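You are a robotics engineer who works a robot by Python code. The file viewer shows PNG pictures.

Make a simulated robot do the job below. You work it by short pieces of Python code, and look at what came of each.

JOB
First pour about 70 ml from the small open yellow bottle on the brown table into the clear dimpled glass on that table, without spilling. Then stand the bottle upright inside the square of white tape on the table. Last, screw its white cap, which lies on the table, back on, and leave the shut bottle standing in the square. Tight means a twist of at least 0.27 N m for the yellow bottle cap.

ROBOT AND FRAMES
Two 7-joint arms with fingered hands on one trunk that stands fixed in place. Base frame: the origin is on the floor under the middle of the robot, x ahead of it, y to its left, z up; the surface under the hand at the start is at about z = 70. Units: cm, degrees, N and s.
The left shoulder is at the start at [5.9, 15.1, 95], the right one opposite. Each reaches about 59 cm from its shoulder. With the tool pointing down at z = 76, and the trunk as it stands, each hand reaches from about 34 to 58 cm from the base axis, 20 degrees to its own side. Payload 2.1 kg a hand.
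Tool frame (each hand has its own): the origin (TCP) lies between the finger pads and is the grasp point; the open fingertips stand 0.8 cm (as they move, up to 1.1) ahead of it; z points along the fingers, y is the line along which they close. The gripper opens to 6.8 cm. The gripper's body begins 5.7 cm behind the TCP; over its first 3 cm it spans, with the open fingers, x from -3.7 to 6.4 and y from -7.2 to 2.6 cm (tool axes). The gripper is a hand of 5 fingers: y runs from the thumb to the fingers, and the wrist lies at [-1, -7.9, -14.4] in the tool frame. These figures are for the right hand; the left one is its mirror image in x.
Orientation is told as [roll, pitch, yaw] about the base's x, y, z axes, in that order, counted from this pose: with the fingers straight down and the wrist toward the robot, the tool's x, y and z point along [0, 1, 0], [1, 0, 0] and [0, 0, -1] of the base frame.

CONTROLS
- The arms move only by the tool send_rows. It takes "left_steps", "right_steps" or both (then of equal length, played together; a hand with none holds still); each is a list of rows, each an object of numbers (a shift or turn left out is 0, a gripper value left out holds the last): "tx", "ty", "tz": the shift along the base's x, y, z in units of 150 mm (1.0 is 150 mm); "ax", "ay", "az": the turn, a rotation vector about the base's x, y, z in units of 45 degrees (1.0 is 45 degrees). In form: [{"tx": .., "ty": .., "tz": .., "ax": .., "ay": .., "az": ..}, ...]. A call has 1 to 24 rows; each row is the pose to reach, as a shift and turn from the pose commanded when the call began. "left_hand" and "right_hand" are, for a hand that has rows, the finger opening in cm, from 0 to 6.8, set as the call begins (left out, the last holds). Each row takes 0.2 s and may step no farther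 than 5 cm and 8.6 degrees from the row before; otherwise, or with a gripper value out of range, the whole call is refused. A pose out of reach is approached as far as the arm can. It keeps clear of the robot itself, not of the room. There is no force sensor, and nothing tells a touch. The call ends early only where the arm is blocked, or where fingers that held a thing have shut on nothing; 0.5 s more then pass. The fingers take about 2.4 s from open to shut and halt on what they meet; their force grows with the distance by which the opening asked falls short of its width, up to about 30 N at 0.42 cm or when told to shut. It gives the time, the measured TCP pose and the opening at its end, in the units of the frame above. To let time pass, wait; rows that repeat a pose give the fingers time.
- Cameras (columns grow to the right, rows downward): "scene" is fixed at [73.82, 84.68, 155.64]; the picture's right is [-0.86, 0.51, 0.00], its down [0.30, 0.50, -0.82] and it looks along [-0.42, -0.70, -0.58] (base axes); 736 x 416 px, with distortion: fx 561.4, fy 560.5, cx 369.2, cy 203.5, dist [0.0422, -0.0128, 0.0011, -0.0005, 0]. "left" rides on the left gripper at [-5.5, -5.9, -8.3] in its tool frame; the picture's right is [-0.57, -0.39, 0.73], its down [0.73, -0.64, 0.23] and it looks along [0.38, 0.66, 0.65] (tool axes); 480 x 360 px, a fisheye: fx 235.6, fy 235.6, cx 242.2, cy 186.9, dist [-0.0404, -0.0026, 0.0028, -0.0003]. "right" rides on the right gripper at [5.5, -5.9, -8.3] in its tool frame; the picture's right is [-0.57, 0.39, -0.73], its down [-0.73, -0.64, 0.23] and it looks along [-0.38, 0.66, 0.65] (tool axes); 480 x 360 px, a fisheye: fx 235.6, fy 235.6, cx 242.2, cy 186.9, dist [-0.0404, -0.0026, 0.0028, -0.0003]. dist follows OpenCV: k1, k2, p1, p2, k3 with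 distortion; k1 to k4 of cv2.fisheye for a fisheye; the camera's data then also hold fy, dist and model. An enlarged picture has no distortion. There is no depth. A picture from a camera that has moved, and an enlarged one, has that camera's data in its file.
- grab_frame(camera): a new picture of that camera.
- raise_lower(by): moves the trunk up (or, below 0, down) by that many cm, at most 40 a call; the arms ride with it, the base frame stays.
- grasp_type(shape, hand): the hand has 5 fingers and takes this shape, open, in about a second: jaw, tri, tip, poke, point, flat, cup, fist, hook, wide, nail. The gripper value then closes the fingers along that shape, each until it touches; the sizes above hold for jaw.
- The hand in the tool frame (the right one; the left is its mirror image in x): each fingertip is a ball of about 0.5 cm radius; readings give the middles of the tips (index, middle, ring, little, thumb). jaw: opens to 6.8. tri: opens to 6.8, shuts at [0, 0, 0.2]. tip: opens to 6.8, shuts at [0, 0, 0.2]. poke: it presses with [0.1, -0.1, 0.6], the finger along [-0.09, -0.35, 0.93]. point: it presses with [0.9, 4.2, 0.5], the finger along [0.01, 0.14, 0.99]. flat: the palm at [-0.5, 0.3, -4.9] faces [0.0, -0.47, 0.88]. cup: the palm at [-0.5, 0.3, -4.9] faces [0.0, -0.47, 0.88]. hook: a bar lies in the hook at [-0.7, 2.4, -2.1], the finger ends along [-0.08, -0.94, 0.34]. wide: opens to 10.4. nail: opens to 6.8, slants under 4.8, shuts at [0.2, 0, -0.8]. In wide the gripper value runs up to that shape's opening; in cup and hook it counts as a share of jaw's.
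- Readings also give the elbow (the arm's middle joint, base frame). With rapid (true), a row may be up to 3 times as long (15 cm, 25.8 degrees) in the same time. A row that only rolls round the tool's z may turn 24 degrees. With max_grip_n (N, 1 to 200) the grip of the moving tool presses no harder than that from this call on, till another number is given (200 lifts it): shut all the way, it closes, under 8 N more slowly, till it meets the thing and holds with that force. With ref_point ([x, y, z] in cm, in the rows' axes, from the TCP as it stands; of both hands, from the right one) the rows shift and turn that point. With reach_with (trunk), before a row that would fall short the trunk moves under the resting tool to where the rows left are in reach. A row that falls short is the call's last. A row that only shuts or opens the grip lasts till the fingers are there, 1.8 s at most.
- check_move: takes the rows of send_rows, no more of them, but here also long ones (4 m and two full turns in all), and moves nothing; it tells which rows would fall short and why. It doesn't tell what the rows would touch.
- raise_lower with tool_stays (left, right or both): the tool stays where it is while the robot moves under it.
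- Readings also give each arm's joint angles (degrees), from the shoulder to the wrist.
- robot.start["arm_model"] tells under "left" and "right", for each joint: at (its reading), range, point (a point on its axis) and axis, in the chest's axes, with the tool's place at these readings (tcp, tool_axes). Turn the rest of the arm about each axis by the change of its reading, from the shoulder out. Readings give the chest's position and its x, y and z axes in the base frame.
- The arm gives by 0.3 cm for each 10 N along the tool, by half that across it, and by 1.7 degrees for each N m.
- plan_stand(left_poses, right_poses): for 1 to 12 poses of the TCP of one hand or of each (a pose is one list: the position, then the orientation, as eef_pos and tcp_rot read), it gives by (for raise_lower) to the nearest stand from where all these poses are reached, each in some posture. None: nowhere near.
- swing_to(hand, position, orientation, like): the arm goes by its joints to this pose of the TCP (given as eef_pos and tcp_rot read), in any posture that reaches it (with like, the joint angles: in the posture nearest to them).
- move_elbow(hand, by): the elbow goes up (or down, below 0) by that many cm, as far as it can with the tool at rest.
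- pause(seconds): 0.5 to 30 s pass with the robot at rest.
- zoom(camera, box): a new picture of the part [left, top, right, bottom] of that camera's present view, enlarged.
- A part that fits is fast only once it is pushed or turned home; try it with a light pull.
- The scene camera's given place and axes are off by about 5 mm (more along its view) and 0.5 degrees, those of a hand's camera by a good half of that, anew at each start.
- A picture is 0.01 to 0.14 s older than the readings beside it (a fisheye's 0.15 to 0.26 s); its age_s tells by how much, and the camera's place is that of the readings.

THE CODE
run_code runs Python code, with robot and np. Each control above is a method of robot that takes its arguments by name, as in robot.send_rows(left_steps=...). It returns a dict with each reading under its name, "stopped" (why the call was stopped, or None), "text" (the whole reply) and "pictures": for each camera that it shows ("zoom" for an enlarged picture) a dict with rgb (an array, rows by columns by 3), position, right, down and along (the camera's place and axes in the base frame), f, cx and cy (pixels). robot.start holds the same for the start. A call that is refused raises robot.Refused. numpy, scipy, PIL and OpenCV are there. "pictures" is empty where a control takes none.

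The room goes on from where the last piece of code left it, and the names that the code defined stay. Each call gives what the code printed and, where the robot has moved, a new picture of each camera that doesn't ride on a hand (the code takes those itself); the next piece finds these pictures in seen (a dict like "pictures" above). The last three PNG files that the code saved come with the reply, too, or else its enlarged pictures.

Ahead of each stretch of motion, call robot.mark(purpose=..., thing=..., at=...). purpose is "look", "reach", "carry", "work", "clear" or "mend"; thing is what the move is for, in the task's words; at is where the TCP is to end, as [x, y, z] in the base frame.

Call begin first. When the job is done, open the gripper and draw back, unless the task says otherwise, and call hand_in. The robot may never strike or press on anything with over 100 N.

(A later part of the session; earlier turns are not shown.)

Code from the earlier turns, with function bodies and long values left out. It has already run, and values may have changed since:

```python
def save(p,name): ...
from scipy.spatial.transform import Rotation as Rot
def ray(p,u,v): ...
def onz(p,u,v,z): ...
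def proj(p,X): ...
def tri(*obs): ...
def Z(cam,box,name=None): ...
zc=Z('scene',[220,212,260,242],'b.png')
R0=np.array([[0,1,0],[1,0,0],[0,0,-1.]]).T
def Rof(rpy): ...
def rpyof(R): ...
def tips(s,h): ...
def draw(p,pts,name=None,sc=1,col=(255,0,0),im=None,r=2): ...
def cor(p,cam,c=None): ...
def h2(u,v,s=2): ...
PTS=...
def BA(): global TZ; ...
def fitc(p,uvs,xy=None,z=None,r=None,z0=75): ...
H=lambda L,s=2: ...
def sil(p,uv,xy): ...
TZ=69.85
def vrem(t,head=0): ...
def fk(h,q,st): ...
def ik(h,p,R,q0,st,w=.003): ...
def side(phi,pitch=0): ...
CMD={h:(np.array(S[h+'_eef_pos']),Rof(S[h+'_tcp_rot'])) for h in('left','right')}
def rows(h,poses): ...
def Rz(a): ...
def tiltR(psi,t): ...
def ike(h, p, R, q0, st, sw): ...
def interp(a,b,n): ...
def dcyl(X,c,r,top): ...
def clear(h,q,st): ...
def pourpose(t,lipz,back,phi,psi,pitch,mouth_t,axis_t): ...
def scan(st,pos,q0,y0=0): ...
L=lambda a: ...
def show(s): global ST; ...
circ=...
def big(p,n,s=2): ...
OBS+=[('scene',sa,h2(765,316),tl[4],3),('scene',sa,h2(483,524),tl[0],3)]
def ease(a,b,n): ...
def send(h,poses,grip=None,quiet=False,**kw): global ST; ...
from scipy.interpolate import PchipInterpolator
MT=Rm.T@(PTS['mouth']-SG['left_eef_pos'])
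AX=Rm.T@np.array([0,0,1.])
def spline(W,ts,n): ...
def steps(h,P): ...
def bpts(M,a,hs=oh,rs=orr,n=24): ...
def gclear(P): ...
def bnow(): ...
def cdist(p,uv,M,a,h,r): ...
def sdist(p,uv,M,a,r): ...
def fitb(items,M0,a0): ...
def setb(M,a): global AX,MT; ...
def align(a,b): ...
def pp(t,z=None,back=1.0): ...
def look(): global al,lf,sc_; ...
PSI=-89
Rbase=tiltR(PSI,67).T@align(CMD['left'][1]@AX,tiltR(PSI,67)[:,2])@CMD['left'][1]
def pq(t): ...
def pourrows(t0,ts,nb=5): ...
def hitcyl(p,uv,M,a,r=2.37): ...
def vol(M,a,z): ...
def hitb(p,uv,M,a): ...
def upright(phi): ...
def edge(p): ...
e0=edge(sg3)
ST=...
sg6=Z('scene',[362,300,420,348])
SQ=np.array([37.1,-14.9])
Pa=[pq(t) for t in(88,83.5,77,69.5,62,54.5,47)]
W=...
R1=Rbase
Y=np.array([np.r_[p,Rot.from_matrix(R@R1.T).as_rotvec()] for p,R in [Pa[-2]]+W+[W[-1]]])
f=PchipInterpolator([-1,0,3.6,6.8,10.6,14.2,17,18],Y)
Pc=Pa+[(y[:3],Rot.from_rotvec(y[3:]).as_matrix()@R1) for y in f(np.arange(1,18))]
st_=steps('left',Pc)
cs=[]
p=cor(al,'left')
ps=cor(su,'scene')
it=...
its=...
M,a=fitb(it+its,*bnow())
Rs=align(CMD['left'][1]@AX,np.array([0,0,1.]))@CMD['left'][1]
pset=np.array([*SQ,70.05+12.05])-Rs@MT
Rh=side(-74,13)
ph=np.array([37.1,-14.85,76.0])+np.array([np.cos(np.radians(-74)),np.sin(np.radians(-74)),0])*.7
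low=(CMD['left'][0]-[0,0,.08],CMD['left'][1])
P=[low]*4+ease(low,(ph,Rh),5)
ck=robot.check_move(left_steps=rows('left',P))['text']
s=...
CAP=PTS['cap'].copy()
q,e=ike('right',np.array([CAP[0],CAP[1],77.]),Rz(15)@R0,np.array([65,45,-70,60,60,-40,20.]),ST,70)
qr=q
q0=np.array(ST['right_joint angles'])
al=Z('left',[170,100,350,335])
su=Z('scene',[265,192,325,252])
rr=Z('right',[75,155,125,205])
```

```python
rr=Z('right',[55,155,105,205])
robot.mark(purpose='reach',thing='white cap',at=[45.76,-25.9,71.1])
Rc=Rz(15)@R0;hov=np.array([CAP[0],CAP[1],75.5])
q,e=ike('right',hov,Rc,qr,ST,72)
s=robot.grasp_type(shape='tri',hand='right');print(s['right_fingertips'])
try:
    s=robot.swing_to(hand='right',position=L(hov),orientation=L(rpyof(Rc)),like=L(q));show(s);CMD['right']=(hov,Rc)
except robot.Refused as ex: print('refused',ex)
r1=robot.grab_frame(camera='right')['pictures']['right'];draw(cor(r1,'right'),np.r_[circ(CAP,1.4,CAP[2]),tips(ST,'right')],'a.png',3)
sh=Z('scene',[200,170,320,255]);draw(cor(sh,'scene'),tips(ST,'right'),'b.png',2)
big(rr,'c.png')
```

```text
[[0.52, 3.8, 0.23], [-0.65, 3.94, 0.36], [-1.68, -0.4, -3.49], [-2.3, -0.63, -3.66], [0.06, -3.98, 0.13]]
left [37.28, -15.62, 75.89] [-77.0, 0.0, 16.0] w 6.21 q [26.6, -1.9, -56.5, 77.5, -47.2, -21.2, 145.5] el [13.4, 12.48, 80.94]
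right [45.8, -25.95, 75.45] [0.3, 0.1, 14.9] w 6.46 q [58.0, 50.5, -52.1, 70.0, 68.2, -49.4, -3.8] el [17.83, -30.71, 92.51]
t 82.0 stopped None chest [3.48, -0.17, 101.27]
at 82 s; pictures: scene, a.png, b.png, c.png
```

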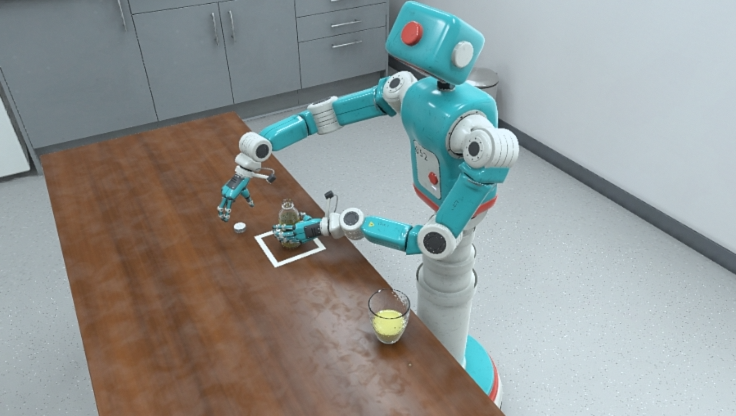

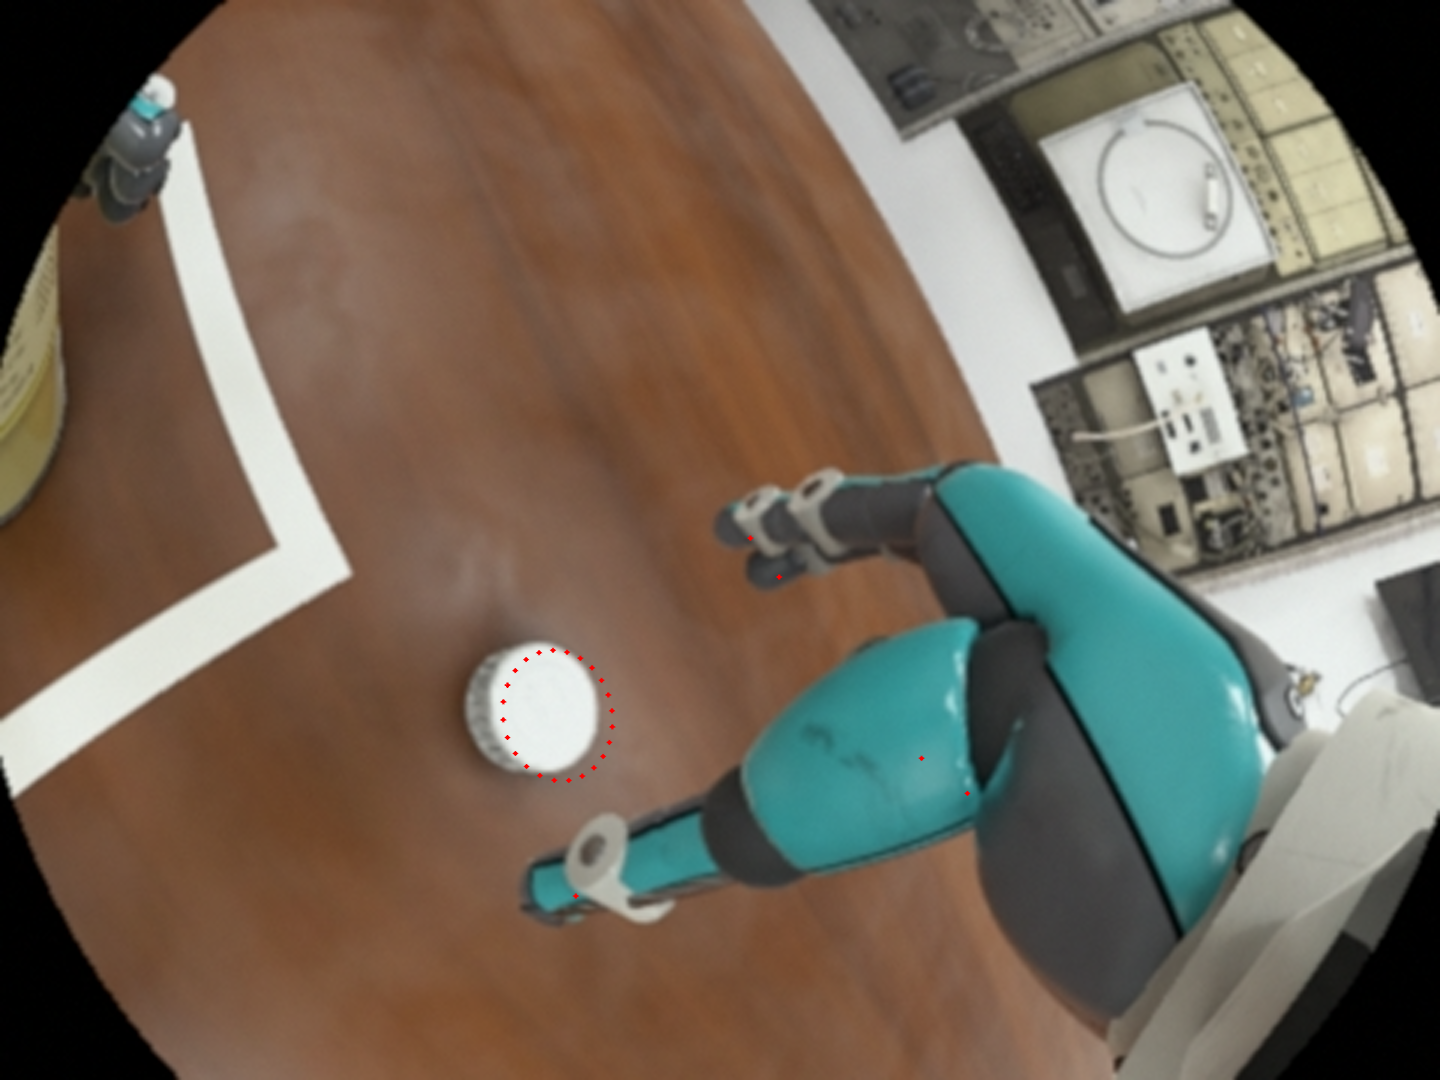

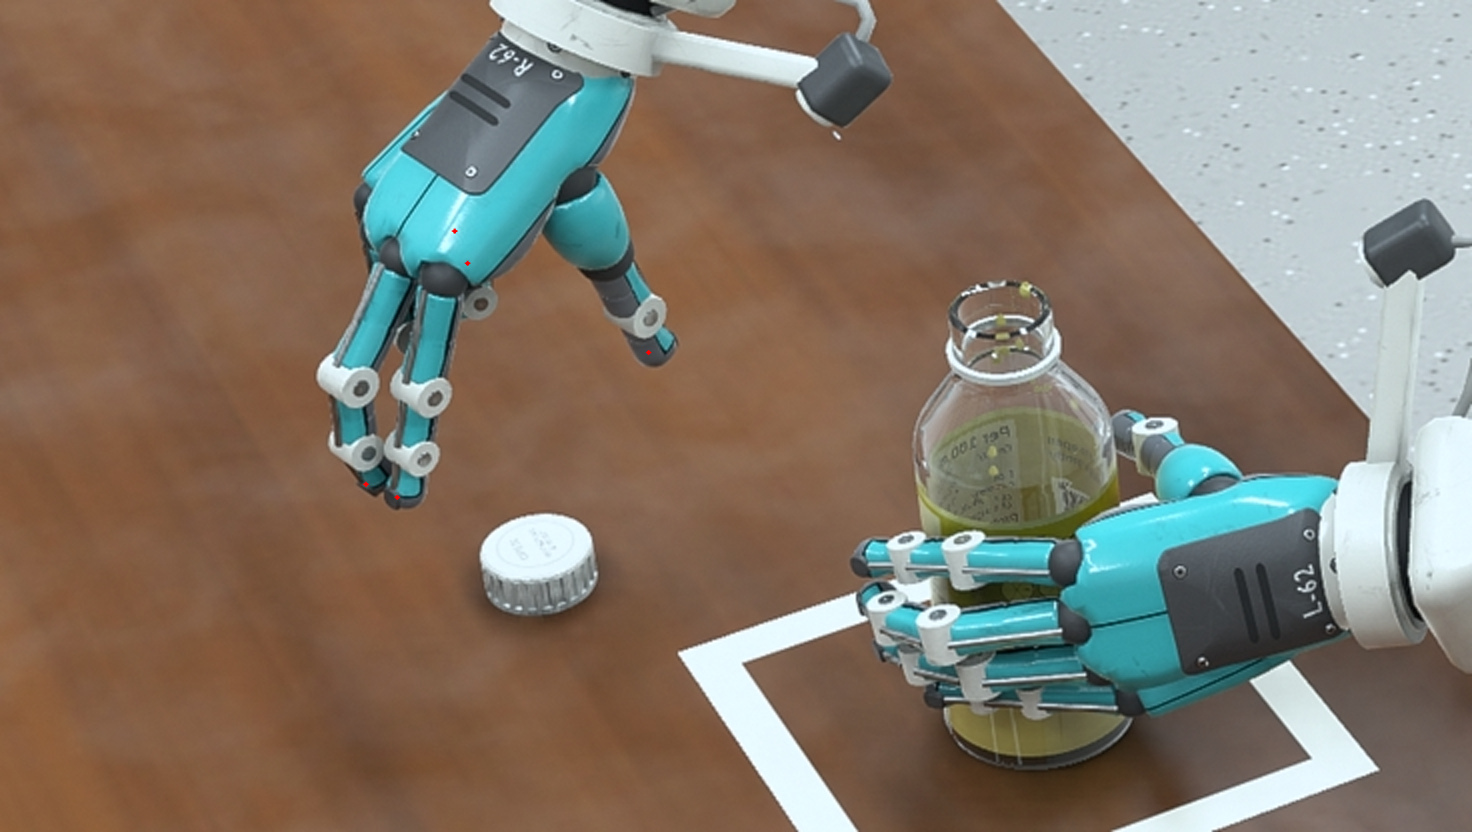

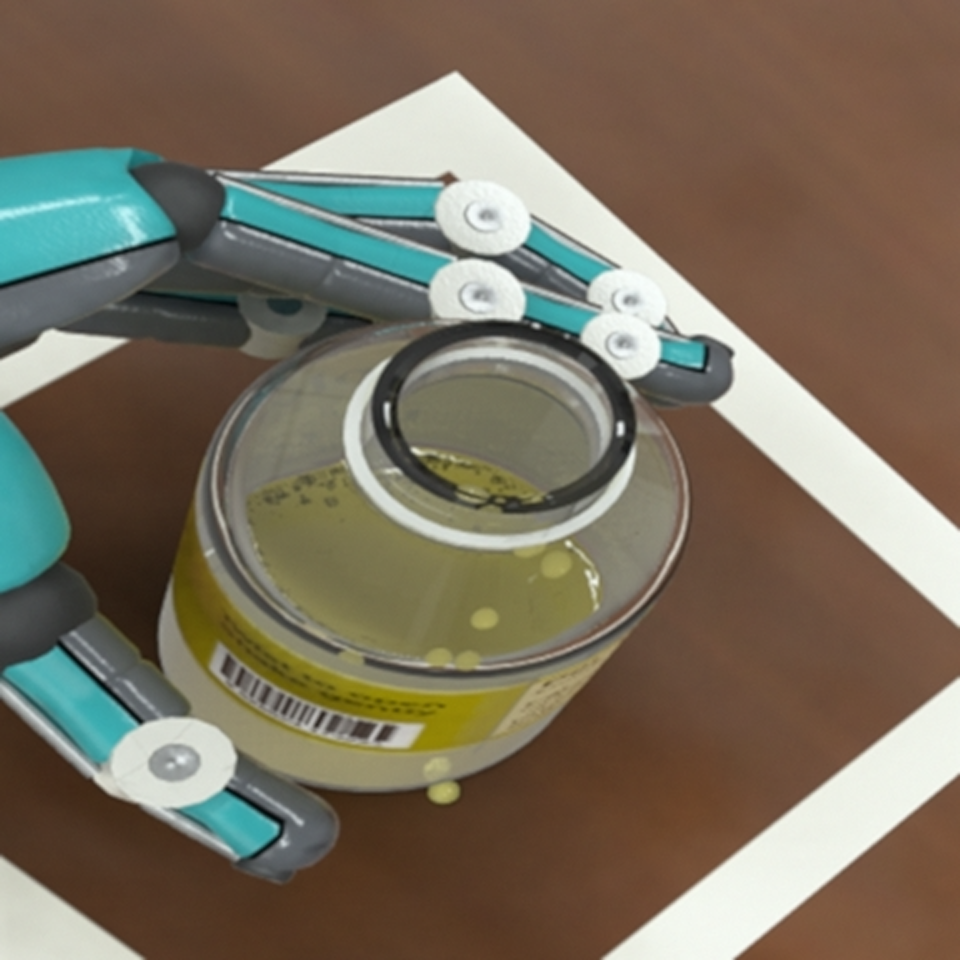

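```python
rc=Z('right',[105,175,210,270]);big(rc,'a.png')
rf=Z('right',[165,150,290,315]);draw(cor(rf,'right'),tips(ST,'right'),'b.png',2)
sf=Z('scene',[210,190,262,226]);draw(cor(sf,'scene'),tips(ST,'right'),'c.png',2)
print(ST['right_fingertips']);SH=ST
```

```text
[[0.52, 3.8, 0.23], [-0.65, 3.94, 0.36], [-1.64, -0.38, -3.57], [-2.37, -0.59, -4.08], [0.06, -3.98, 0.13]]
at 82 s; pictures: a.png, b.png, c.png
```

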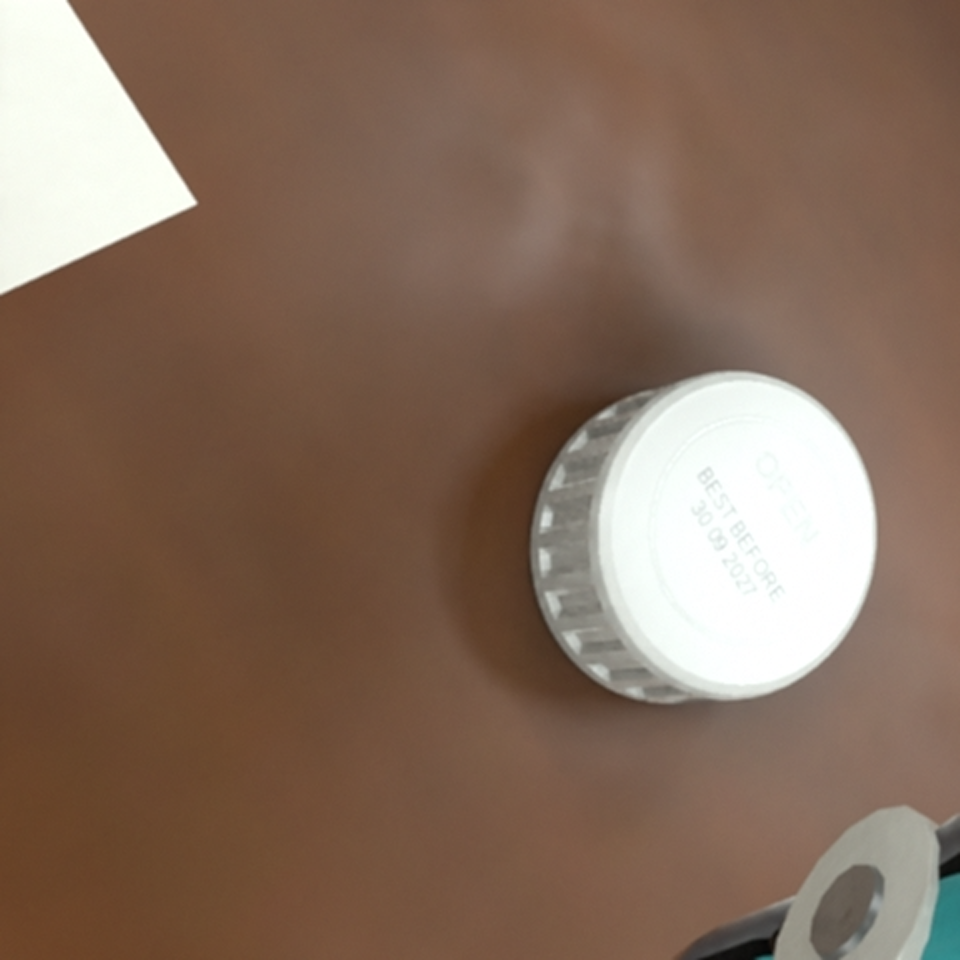

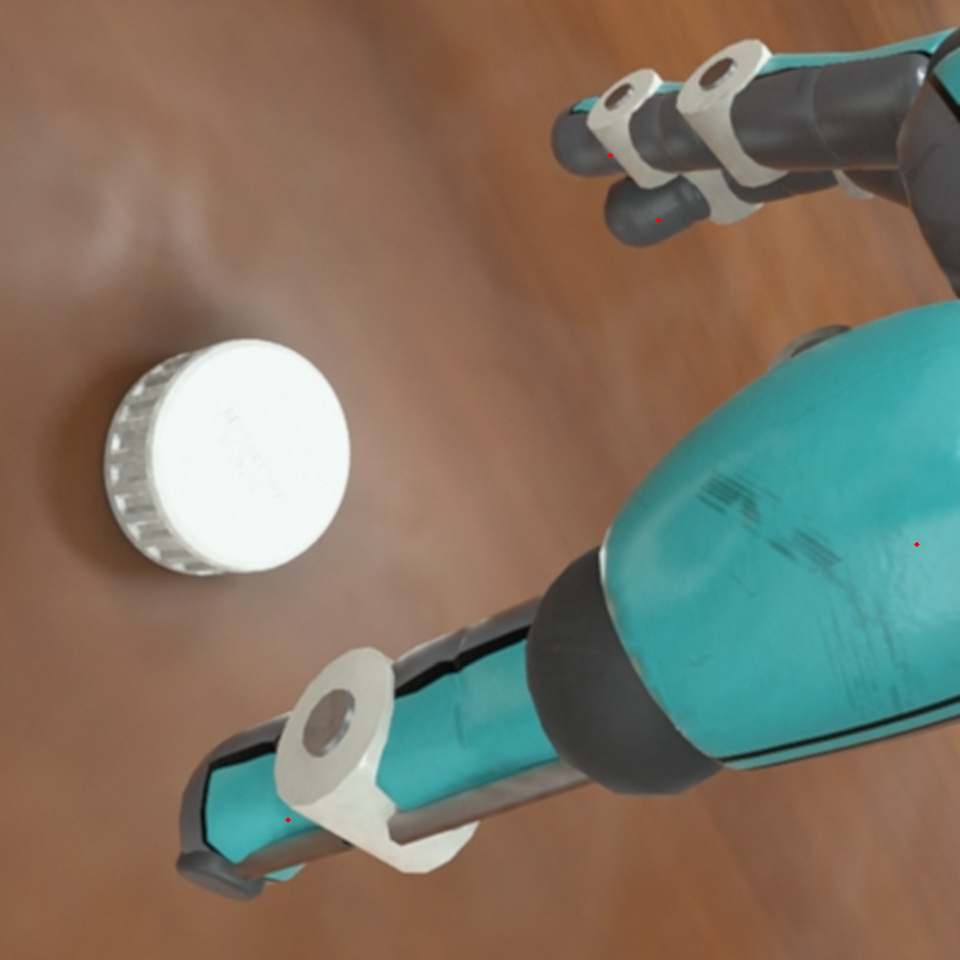

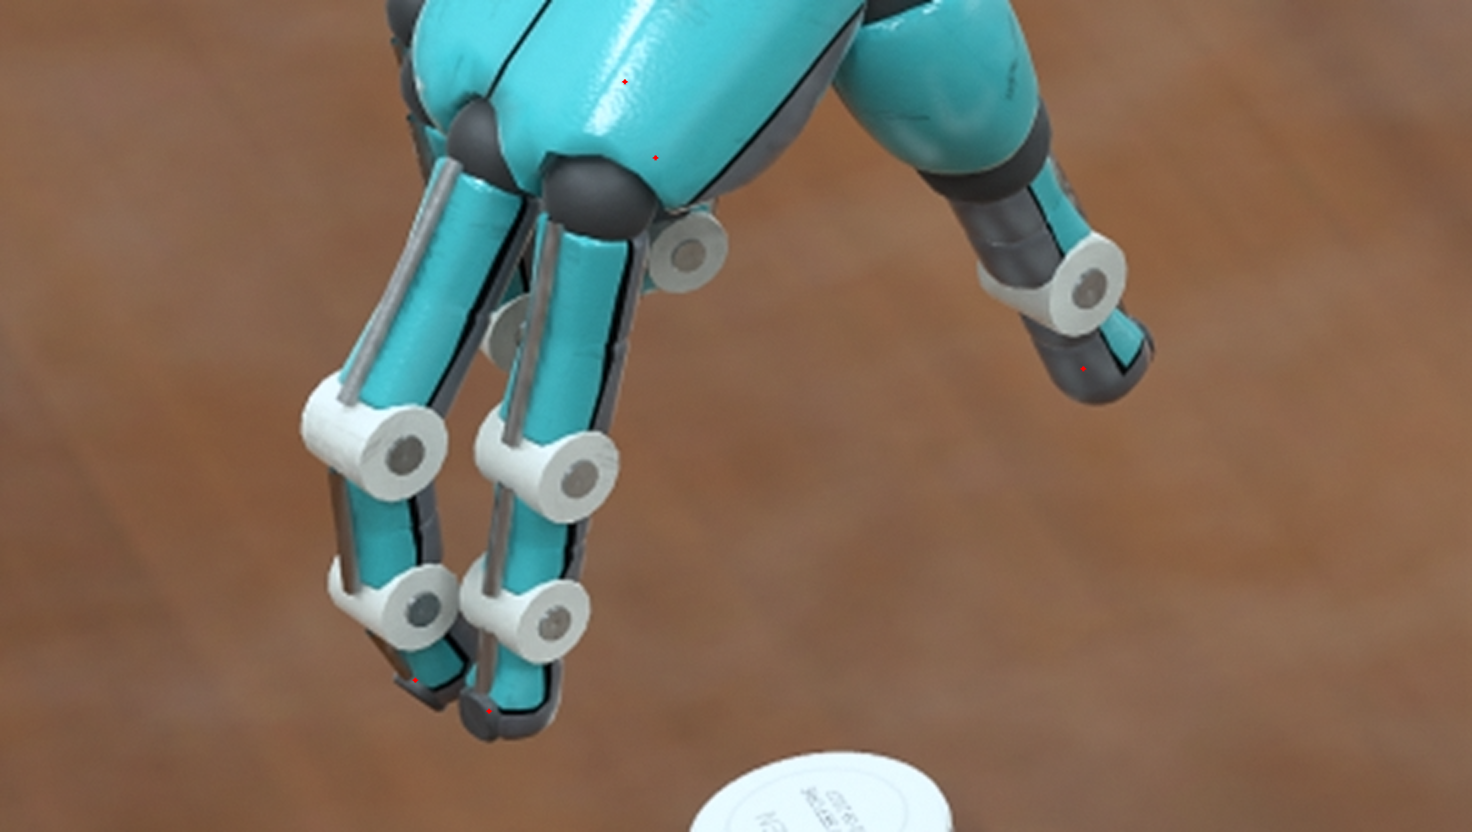

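```python
tr=tips(SH,'right')
OBS+=[('right',rc,h2(738,531),'cap',3),('right',rc,h2(197,204),'tA',3),('right',rf,h2(588,140),tr[0],3),('right',rf,h2(640,211),tr[1],3),('right',rf,h2(243,815),tr[4],5),
('scene',sf,h2(1097,355),tr[4],5),('scene',sf,h2(514,695),tr[0],5),('scene',zc,(362,192),'cap',2)]
_=BA();CAP=PTS['cap'].copy()
print(fitc(cor(rc,'right'),H([(531,548),(548,475),(600,412),(552,635),(610,690),(665,704)]),r=1.4,z0=70))
pc_=np.array([CAP[0],CAP[1],TZ+1.0]);print(pc_)
```

```text
scene [-0.24  0.25 -0.39 -0.03 -0.16  0.09]
left [-0.11  0.15 -0.05  0.33  0.13 -0.07]
right [ 0.46  0.14 -0.09  0.4  -0.38  0.34]
tA [ 43.94 -21.42  70.11] [0.05 0.05 0.07]
tB [ 30.99 -21.37  70.1 ] [0.06 0.07 0.08]
tC [31.06 -8.46 70.1 ] [0.06 0.07 0.08]
cap [ 45.82 -25.9   71.23] [0.05 0.06 0.07]
mouth [41.58 -7.73 82.13] [0.05 0.05 0.06]
glass [32.35 21.36 78.59] [0.1  0.12 0.17]
table 70.10536012209582 0.07408070756408969 cost 35.482793659574206 111
(array([ 45.88, -25.9 ]), np.float64(70.02), 1.4, np.float64(0.007))
[ 45.824 -25.897  71.105]
at 82 s; pictures: none, as the robot has not moved
```

```python
Mb,e_=tri((cor(su,'scene'),*h2(630,133)),(cor(rr,'right'),*h2(504,416)),(cor(al,'left'),*h2(624,77)));print(Mb,e_)
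def send2(PL,PR,gl=None,gr=None,**kw):
    global ST
    a=dict(left_steps=rows('left',PL),right_steps=rows('right',PR))
    if gl is not None:a['left_hand']=gl
    if gr is not None:a['right_hand']=gr
    s=robot.send_rows(**a,**kw);ST=s
    if s['stopped'] is None: CMD['left']=PL[-1];CMD['right']=PR[-1]
    else: print(s['text'])
    show(s);return s
pc_=np.array([45.85,-25.87,71.08])
ph=np.array([Mb[0],Mb[1],76.0])+np.array([np.cos(np.radians(-74)),np.sin(np.radians(-74)),0])*.55
robot.mark(purpose='reach',thing='white cap',at=L(pc_))
s=send2(ease(CMD['left'],(ph,Rh),2)+[(ph,Rh)]*4,ease(CMD['right'],(pc_,Rc),6),gl=0,gr=4.0,max_grip_n=20)
print(s['left_fingertips'],s['right_fingertips'])
if s['stopped'] is None:
    s=send('right',[CMD['right']],grip=0,max_grip_n=10);print(s['left_fingertips'],s['right_fingertips'])
SC=ST
rg=Z('right',[165,150,290,290]);draw(cor(rg,'right'),np.r_[tips(ST,'right'),circ(CAP,1.4,CAP[2])],'a.png',2)
sf=Z('scene',[210,190,320,255]);draw(cor(sf,'scene'),np.r_[tips(ST,'right'),bpts(Mb,np.array([0,0,1.]),[.1,12.1],[2.36,1.19])],'b.png',2)
al=Z('left',[170,100,350,335]);draw(cor(al,'left'),bpts(Mb,np.array([0,0,1.]),[.1,12.1],[2.36,1.19]),'c.png',2)
```

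```text
[ 37.138 -14.797  81.981] [0.15, 0.21, 0.18]
left [37.32, -15.21, 75.89] [-77.0, -0.1, 16.0] w 3.79 q [26.5, -1.3, -56.5, 78.1, -46.8, -21.2, 145.3] el [13.64, 12.22, 80.86]
right [45.8, -25.77, 71.06] [0.3, 0.0, 14.9] w 4.21 q [54.6, 45.0, -52.3, 60.1, 69.2, -42.5, -10.4] el [18.43, -28.87, 90.64]
t 83.7 stopped None chest [3.49, -0.16, 101.27]
[[-0.42, 2.68, 0.37], [0.69, 2.59, 0.24], [1.72, 2.71, 0.09], [2.78, 2.72, -0.78], [-0.21, -2.17, 0.13]] [[0.63, 2.44, 0.3], [-0.6, 2.37, 0.27], [-1.64, -0.38, -3.57], [-2.37, -0.59, -4.08], [0.01, -2.5, 0.28]]
right [45.79, -25.78, 71.07] [0.3, 0.0, 14.9] w 1.97 err [-0.06  0.09 -0.01] [ 0.3  0.1 -0.1] q [54.6, 45.0, -52.3, 60.1, 69.2, -42.5, -10.4] el [18.43, -28.87, 90.64] t 85.5
{"right joints allow a turn about the tool's z of": [100.0, -20.0]}
[[-0.33, 2.77, 0.46], [0.7, 2.71, 0.3], [1.72, 2.71, 0.09], [2.78, 2.72, -0.78], [-0.02, -2.09, 0.18]] [[0.68, 1.19, 0.32], [-0.6, 1.4, 0.38], [-1.59, -0.37, -3.99], [-2.34, -0.58, -4.34], [-0.05, -1.71, 0.18]]
at 85 s; pictures: scene, a.png, b.png, c.png
```

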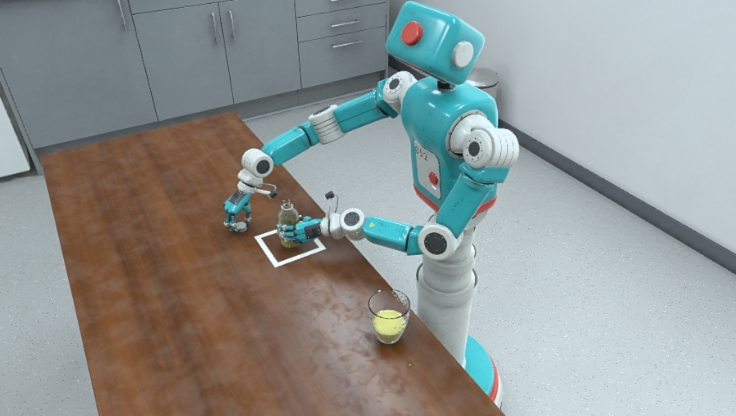

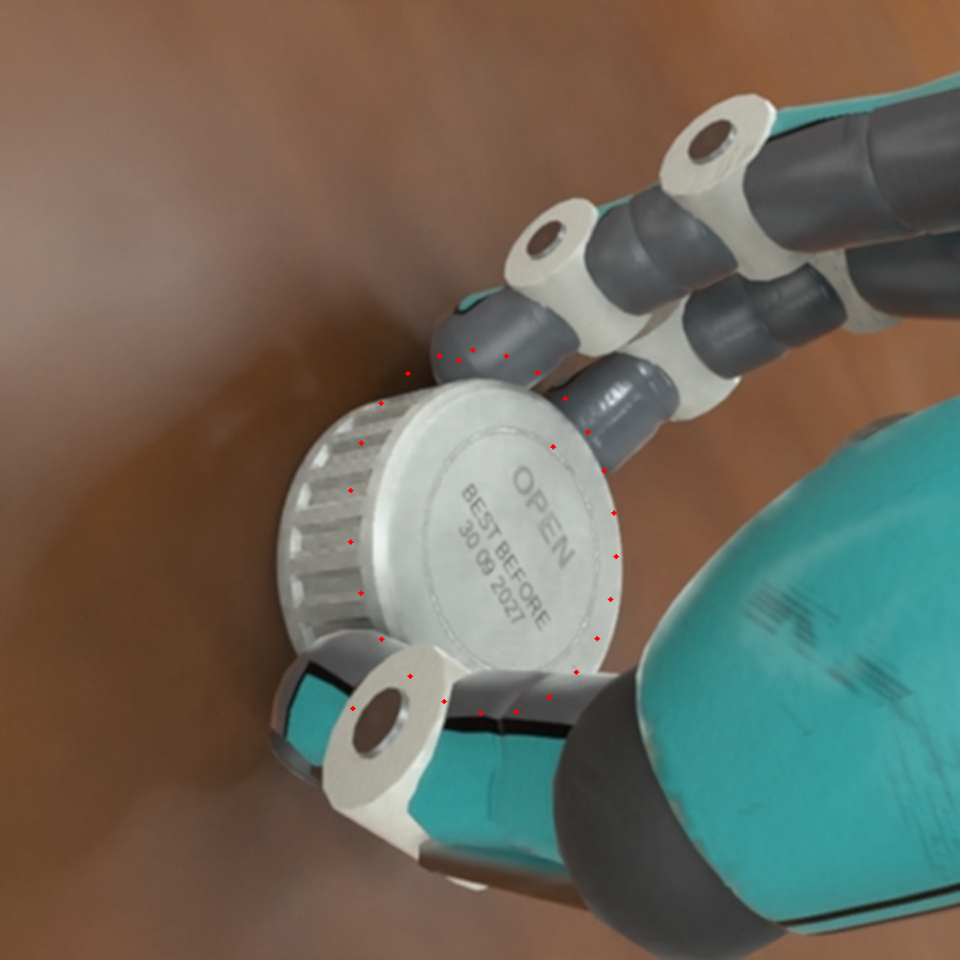

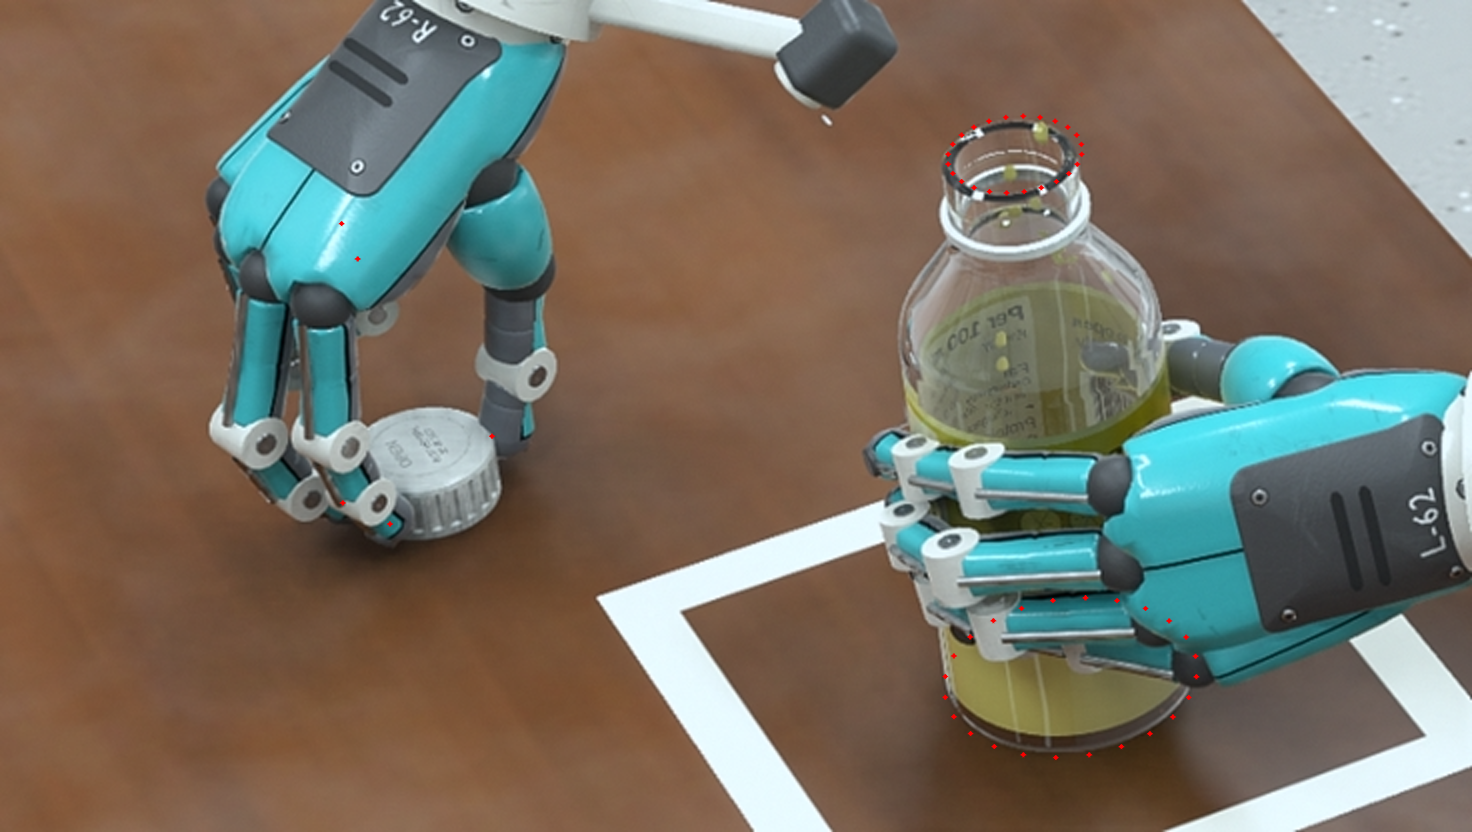

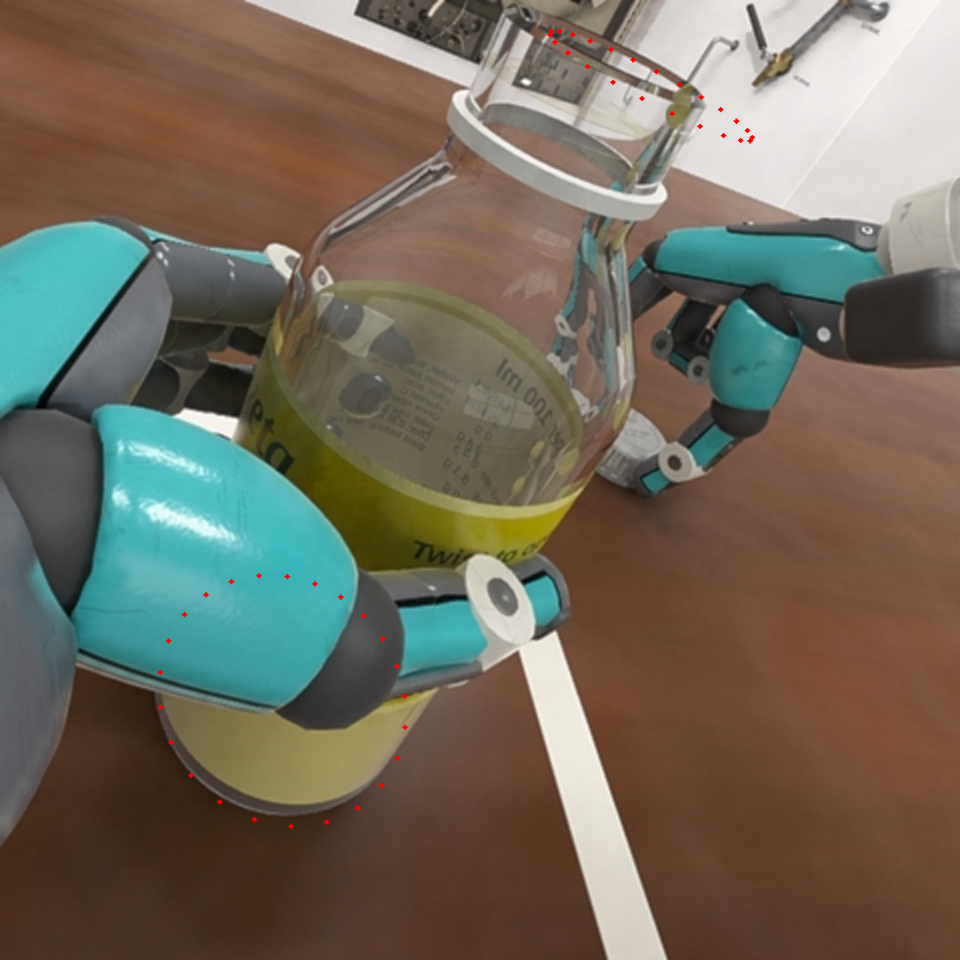

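```python
UP=np.array([0,0,1.])
p=cor(al,'left');ps=cor(sf,'scene')
it=[(p,H([(503,12),(520,3),(705,102),(670,97),(590,58)]),12.1,1.19),(p,H([(448,128),(490,165),(550,198),(605,217),(640,221),(660,210)]),10.83,1.32),(p,H([(158,715),(185,770),(235,806),(290,816),(345,800)]),.1,2.36),(p,H([(410,730),(570,520),(262,370),(238,430)]),None,2.37)]
its=[(ps,H([(942,163),(1078,157),(1010,122),(1010,198)]),12.1,1.19),(ps,H([(955,705),(1000,740),(1060,751),(1130,736),(1175,705)]),.1,2.36),(ps,H([(905,400),(942,640),(1168,370)]),None,2.37)]
fitb(it,Mb,UP);Mb2,ab2=fitb(it+its,Mb,UP)
p=cor(rg,'right')
# cap: reference point = top centre, h=12.1
ic=[(p,H([(423,530),(445,458),(505,426),(570,462),(598,560),(582,635),(440,625)]),12.1,1.0),(p,H([(277,560),(290,490),(330,425),(283,615)]),12.1-1.12,1.4),(p,H([(622,570),(600,465),(540,395),(480,379),(608,655)]),12.05,1.39)]
ics=[(ps,H([(368,428),(425,406),(475,418)]),12.05,1.39),(ps,H([(420,541),(465,530),(495,505)]),12.1-1.12,1.4)]
fitb(ic,CAP,UP);Mc,ac=fitb(ic+ics,CAP,UP)
R=Rof(SC['right_tcp_rot']);CT=R.T@(Mc-SC['right_eef_pos']);CA=R.T@ac;print(CT,CA)
def ypath(W,ts,n):
    Y=np.array(W,float);f=PchipInterpolator(np.r_[-1,ts,ts[-1]+1],np.r_[Y[:1],Y,Y[-1:]])
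    return [(y[:3],Rz(y[3])@R0) for y in f(np.arange(1,n+1)/n*ts[-1])]
for Y0 in(170,155):
    P=ypath([[*pc_,15],[45.3,-25.7,74.2,21],[41.5,-23,82.5,57],[38.3,-17,85.3,100],[37.4,-15,84.8,Y0-10],[37.3,-14.8,84.2,Y0]],np.array([0,3,8,14,22,24.]),24)
    print(steps('right',P).max(0),robot.check_move(right_steps=rows('right',P))['text'])
    q=np.array(ST['right_joint angles'])
    for p_,R in P[3::4]: q,e=ik('right',p_,R,q,ST);print(q.round(),round(e,2),fk('right',q,ST)[2][3].round())
```

```text
M [ 37.35 -14.32  82.07] a [0.011 0.031 0.999] tilt 1.9 psi 70.7 rms 0.035
M [ 37.34 -14.35  82.11] a [0.015 0.032 0.999] tilt 2.0 psi 64.7 rms 0.073
M [ 45.74 -26.12  71.4 ] a [ 0.055 -0.055  0.997] tilt 4.5 psi -45.4 rms 0.012
M [ 45.79 -26.1   71.31] a [ 0.067 -0.013  0.998] tilt 3.9 psi -11.2 rms 0.049
[-0.313 -0.08  -0.241] [-0.025  0.062 -0.998]
[2.259 8.546] every row is in reach
right fingertips at the last pose, as now bent (base frame): [[36.0, -15.2, 83.9], [35.9, -13.9, 83.9], [38.1, -13.3, 88.2], [38.3, -12.5, 88.6], [39.1, -15.1, 84.0]]
[ 58.  50. -50.  68.  77. -52. -21.] 0.0 [ 18. -31.  92.]
[ 64.  54. -46.  75.  94. -74. -47.] 0.0 [ 18. -32.  95.]
[ 70.  48. -47.  76. 100. -89. -64.] 0.0 [ 20. -30.  95.]
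[  76.   38.  -51.   66.  102. -106.  -87.] 0.0 [ 23. -27.  96.]
[  87.   30.  -71.   53.  107. -115. -117.] 0.01 [ 25. -24.  98.]
[  96.   24.  -94.   49.  114. -115. -140.] 0.01 [ 26. -22. 100.]
[2.259 8.546] every row is in reach
right fingertips at the last pose, as now bent (base frame): [[36.0, -14.8, 83.9], [36.2, -13.6, 83.9], [38.4, -13.6, 88.2], [38.9, -12.9, 88.6], [38.9, -15.6, 84.0]]
[ 58.  50. -50.  68.  77. -52. -21.] 0.0 [ 18. -31.  92.]
[ 64.  54. -46.  75.  94. -74. -47.] 0.0 [ 18. -32.  95.]
[ 70.  48. -47.  75. 100. -90. -65.] 0.0 [ 20. -30.  95.]
[  75.   39.  -51.   68.  102. -104.  -84.] 0.0 [ 22. -27.  96.]
[  80.   31.  -55.   59.  100. -115. -103.] 0.0 [ 24. -25.  96.]
[  89.   27.  -78.   52.  109. -115. -124.] 0.0 [ 25. -23.  98.]
at 85 s; pictures: scene
```

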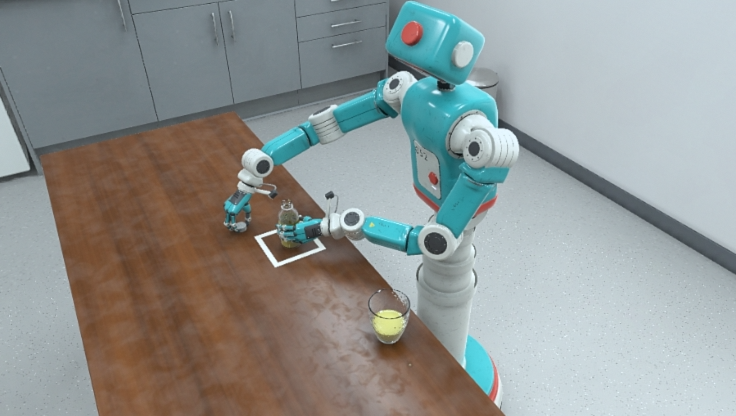

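```python
p=cor(al,'left');p['position']=p['position']+np.array([37.27,-15.63,75.91])-ST['left_eef_pos']
itf=[(p,H([(523,33),(540,23),(725,130),(690,127)]),12.1,1.19),(p,H([(464,140),(500,178),(560,216),(620,241),(655,245),(677,233)]),10.83,1.32),(p,H([(153,715),(180,770),(230,810),(285,820),(340,805)]),.1,2.36),(p,H([(570,535),(262,375),(237,432)]),None,2.37)]
print('free standing');Mf,af=fitb(itf,Mb,UP)
at=np.array([.011,.031,1])-np.r_[af[:2],0];at/=np.linalg.norm(at);print(at)
Rl=align(at,UP);base=Mb2-12.05*at
newL=(base+Rl@(CMD['left'][0]-base)-[0,0,.12],Rl@CMD['left'][1]);Mexp=base+12.05*UP;print(Mexp)
Y0=165;e=Mexp-Rz(Y0)@R0@CT
P=ypath([[*pc_,15],[45.3,-25.7,74.2,21],[41.5,-23,82.5,57],[38.3,-17,85.3,100],[e[0]+.1,e[1]-.2,84.6,Y0-10],[e[0],e[1],83.9,Y0]],np.array([0,3,8,14,22,24.]),24)
robot.mark(purpose='carry',thing='white cap onto the yellow bottle',at=L([e[0],e[1],82.3]))
s=send2(ease(CMD['left'],newL,8)+[newL]*16,P);print(s['left_fingertips'],s['right_fingertips'])
def look2():
    global ln,rg,sn
    ln=Z('left',[245,50,375,180]);rg=Z('right',[120,160,260,290]);sn=Z('scene',[265,180,313,216])
    big(ln,'a.png');big(rg,'b.png');big(sn,'c.png')
look2()
```

```text
free standing
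M [ 37.1  -14.92  81.99] a [-0.007  0.009  1.   ] tilt 0.7 psi 129.0 rms 0.026
[0.018 0.022 1.   ]
[ 37.124 -14.612  82.118]
left [37.24, -15.39, 75.98] [-75.7, -1.4, 16.0] w 3.7 q [26.8, -1.3, -57.4, 78.4, -46.6, -22.5, 143.9] el [13.64, 12.22, 80.86]
right [37.19, -14.92, 84.03] [-0.1, -0.3, 164.8] w 1.95 q [93.1, 27.0, -87.5, 53.8, 112.9, -114.6, -132.7] el [25.37, -22.53, 99.62]
t 90.7 stopped None chest [3.41, -0.19, 101.27]
[[-0.29, 2.71, 0.53], [0.59, 2.64, 0.17], [1.72, 2.71, 0.09], [2.78, 2.72, -0.78], [-0.09, -2.23, 0.19]] [[0.68, 1.19, 0.32], [-0.62, 1.4, 0.19], [-1.61, -0.25, -4.35], [-2.49, -0.31, -4.65], [0.16, -1.78, 0.17]]
at 91 s; pictures: scene, a.png, b.png, c.png
```

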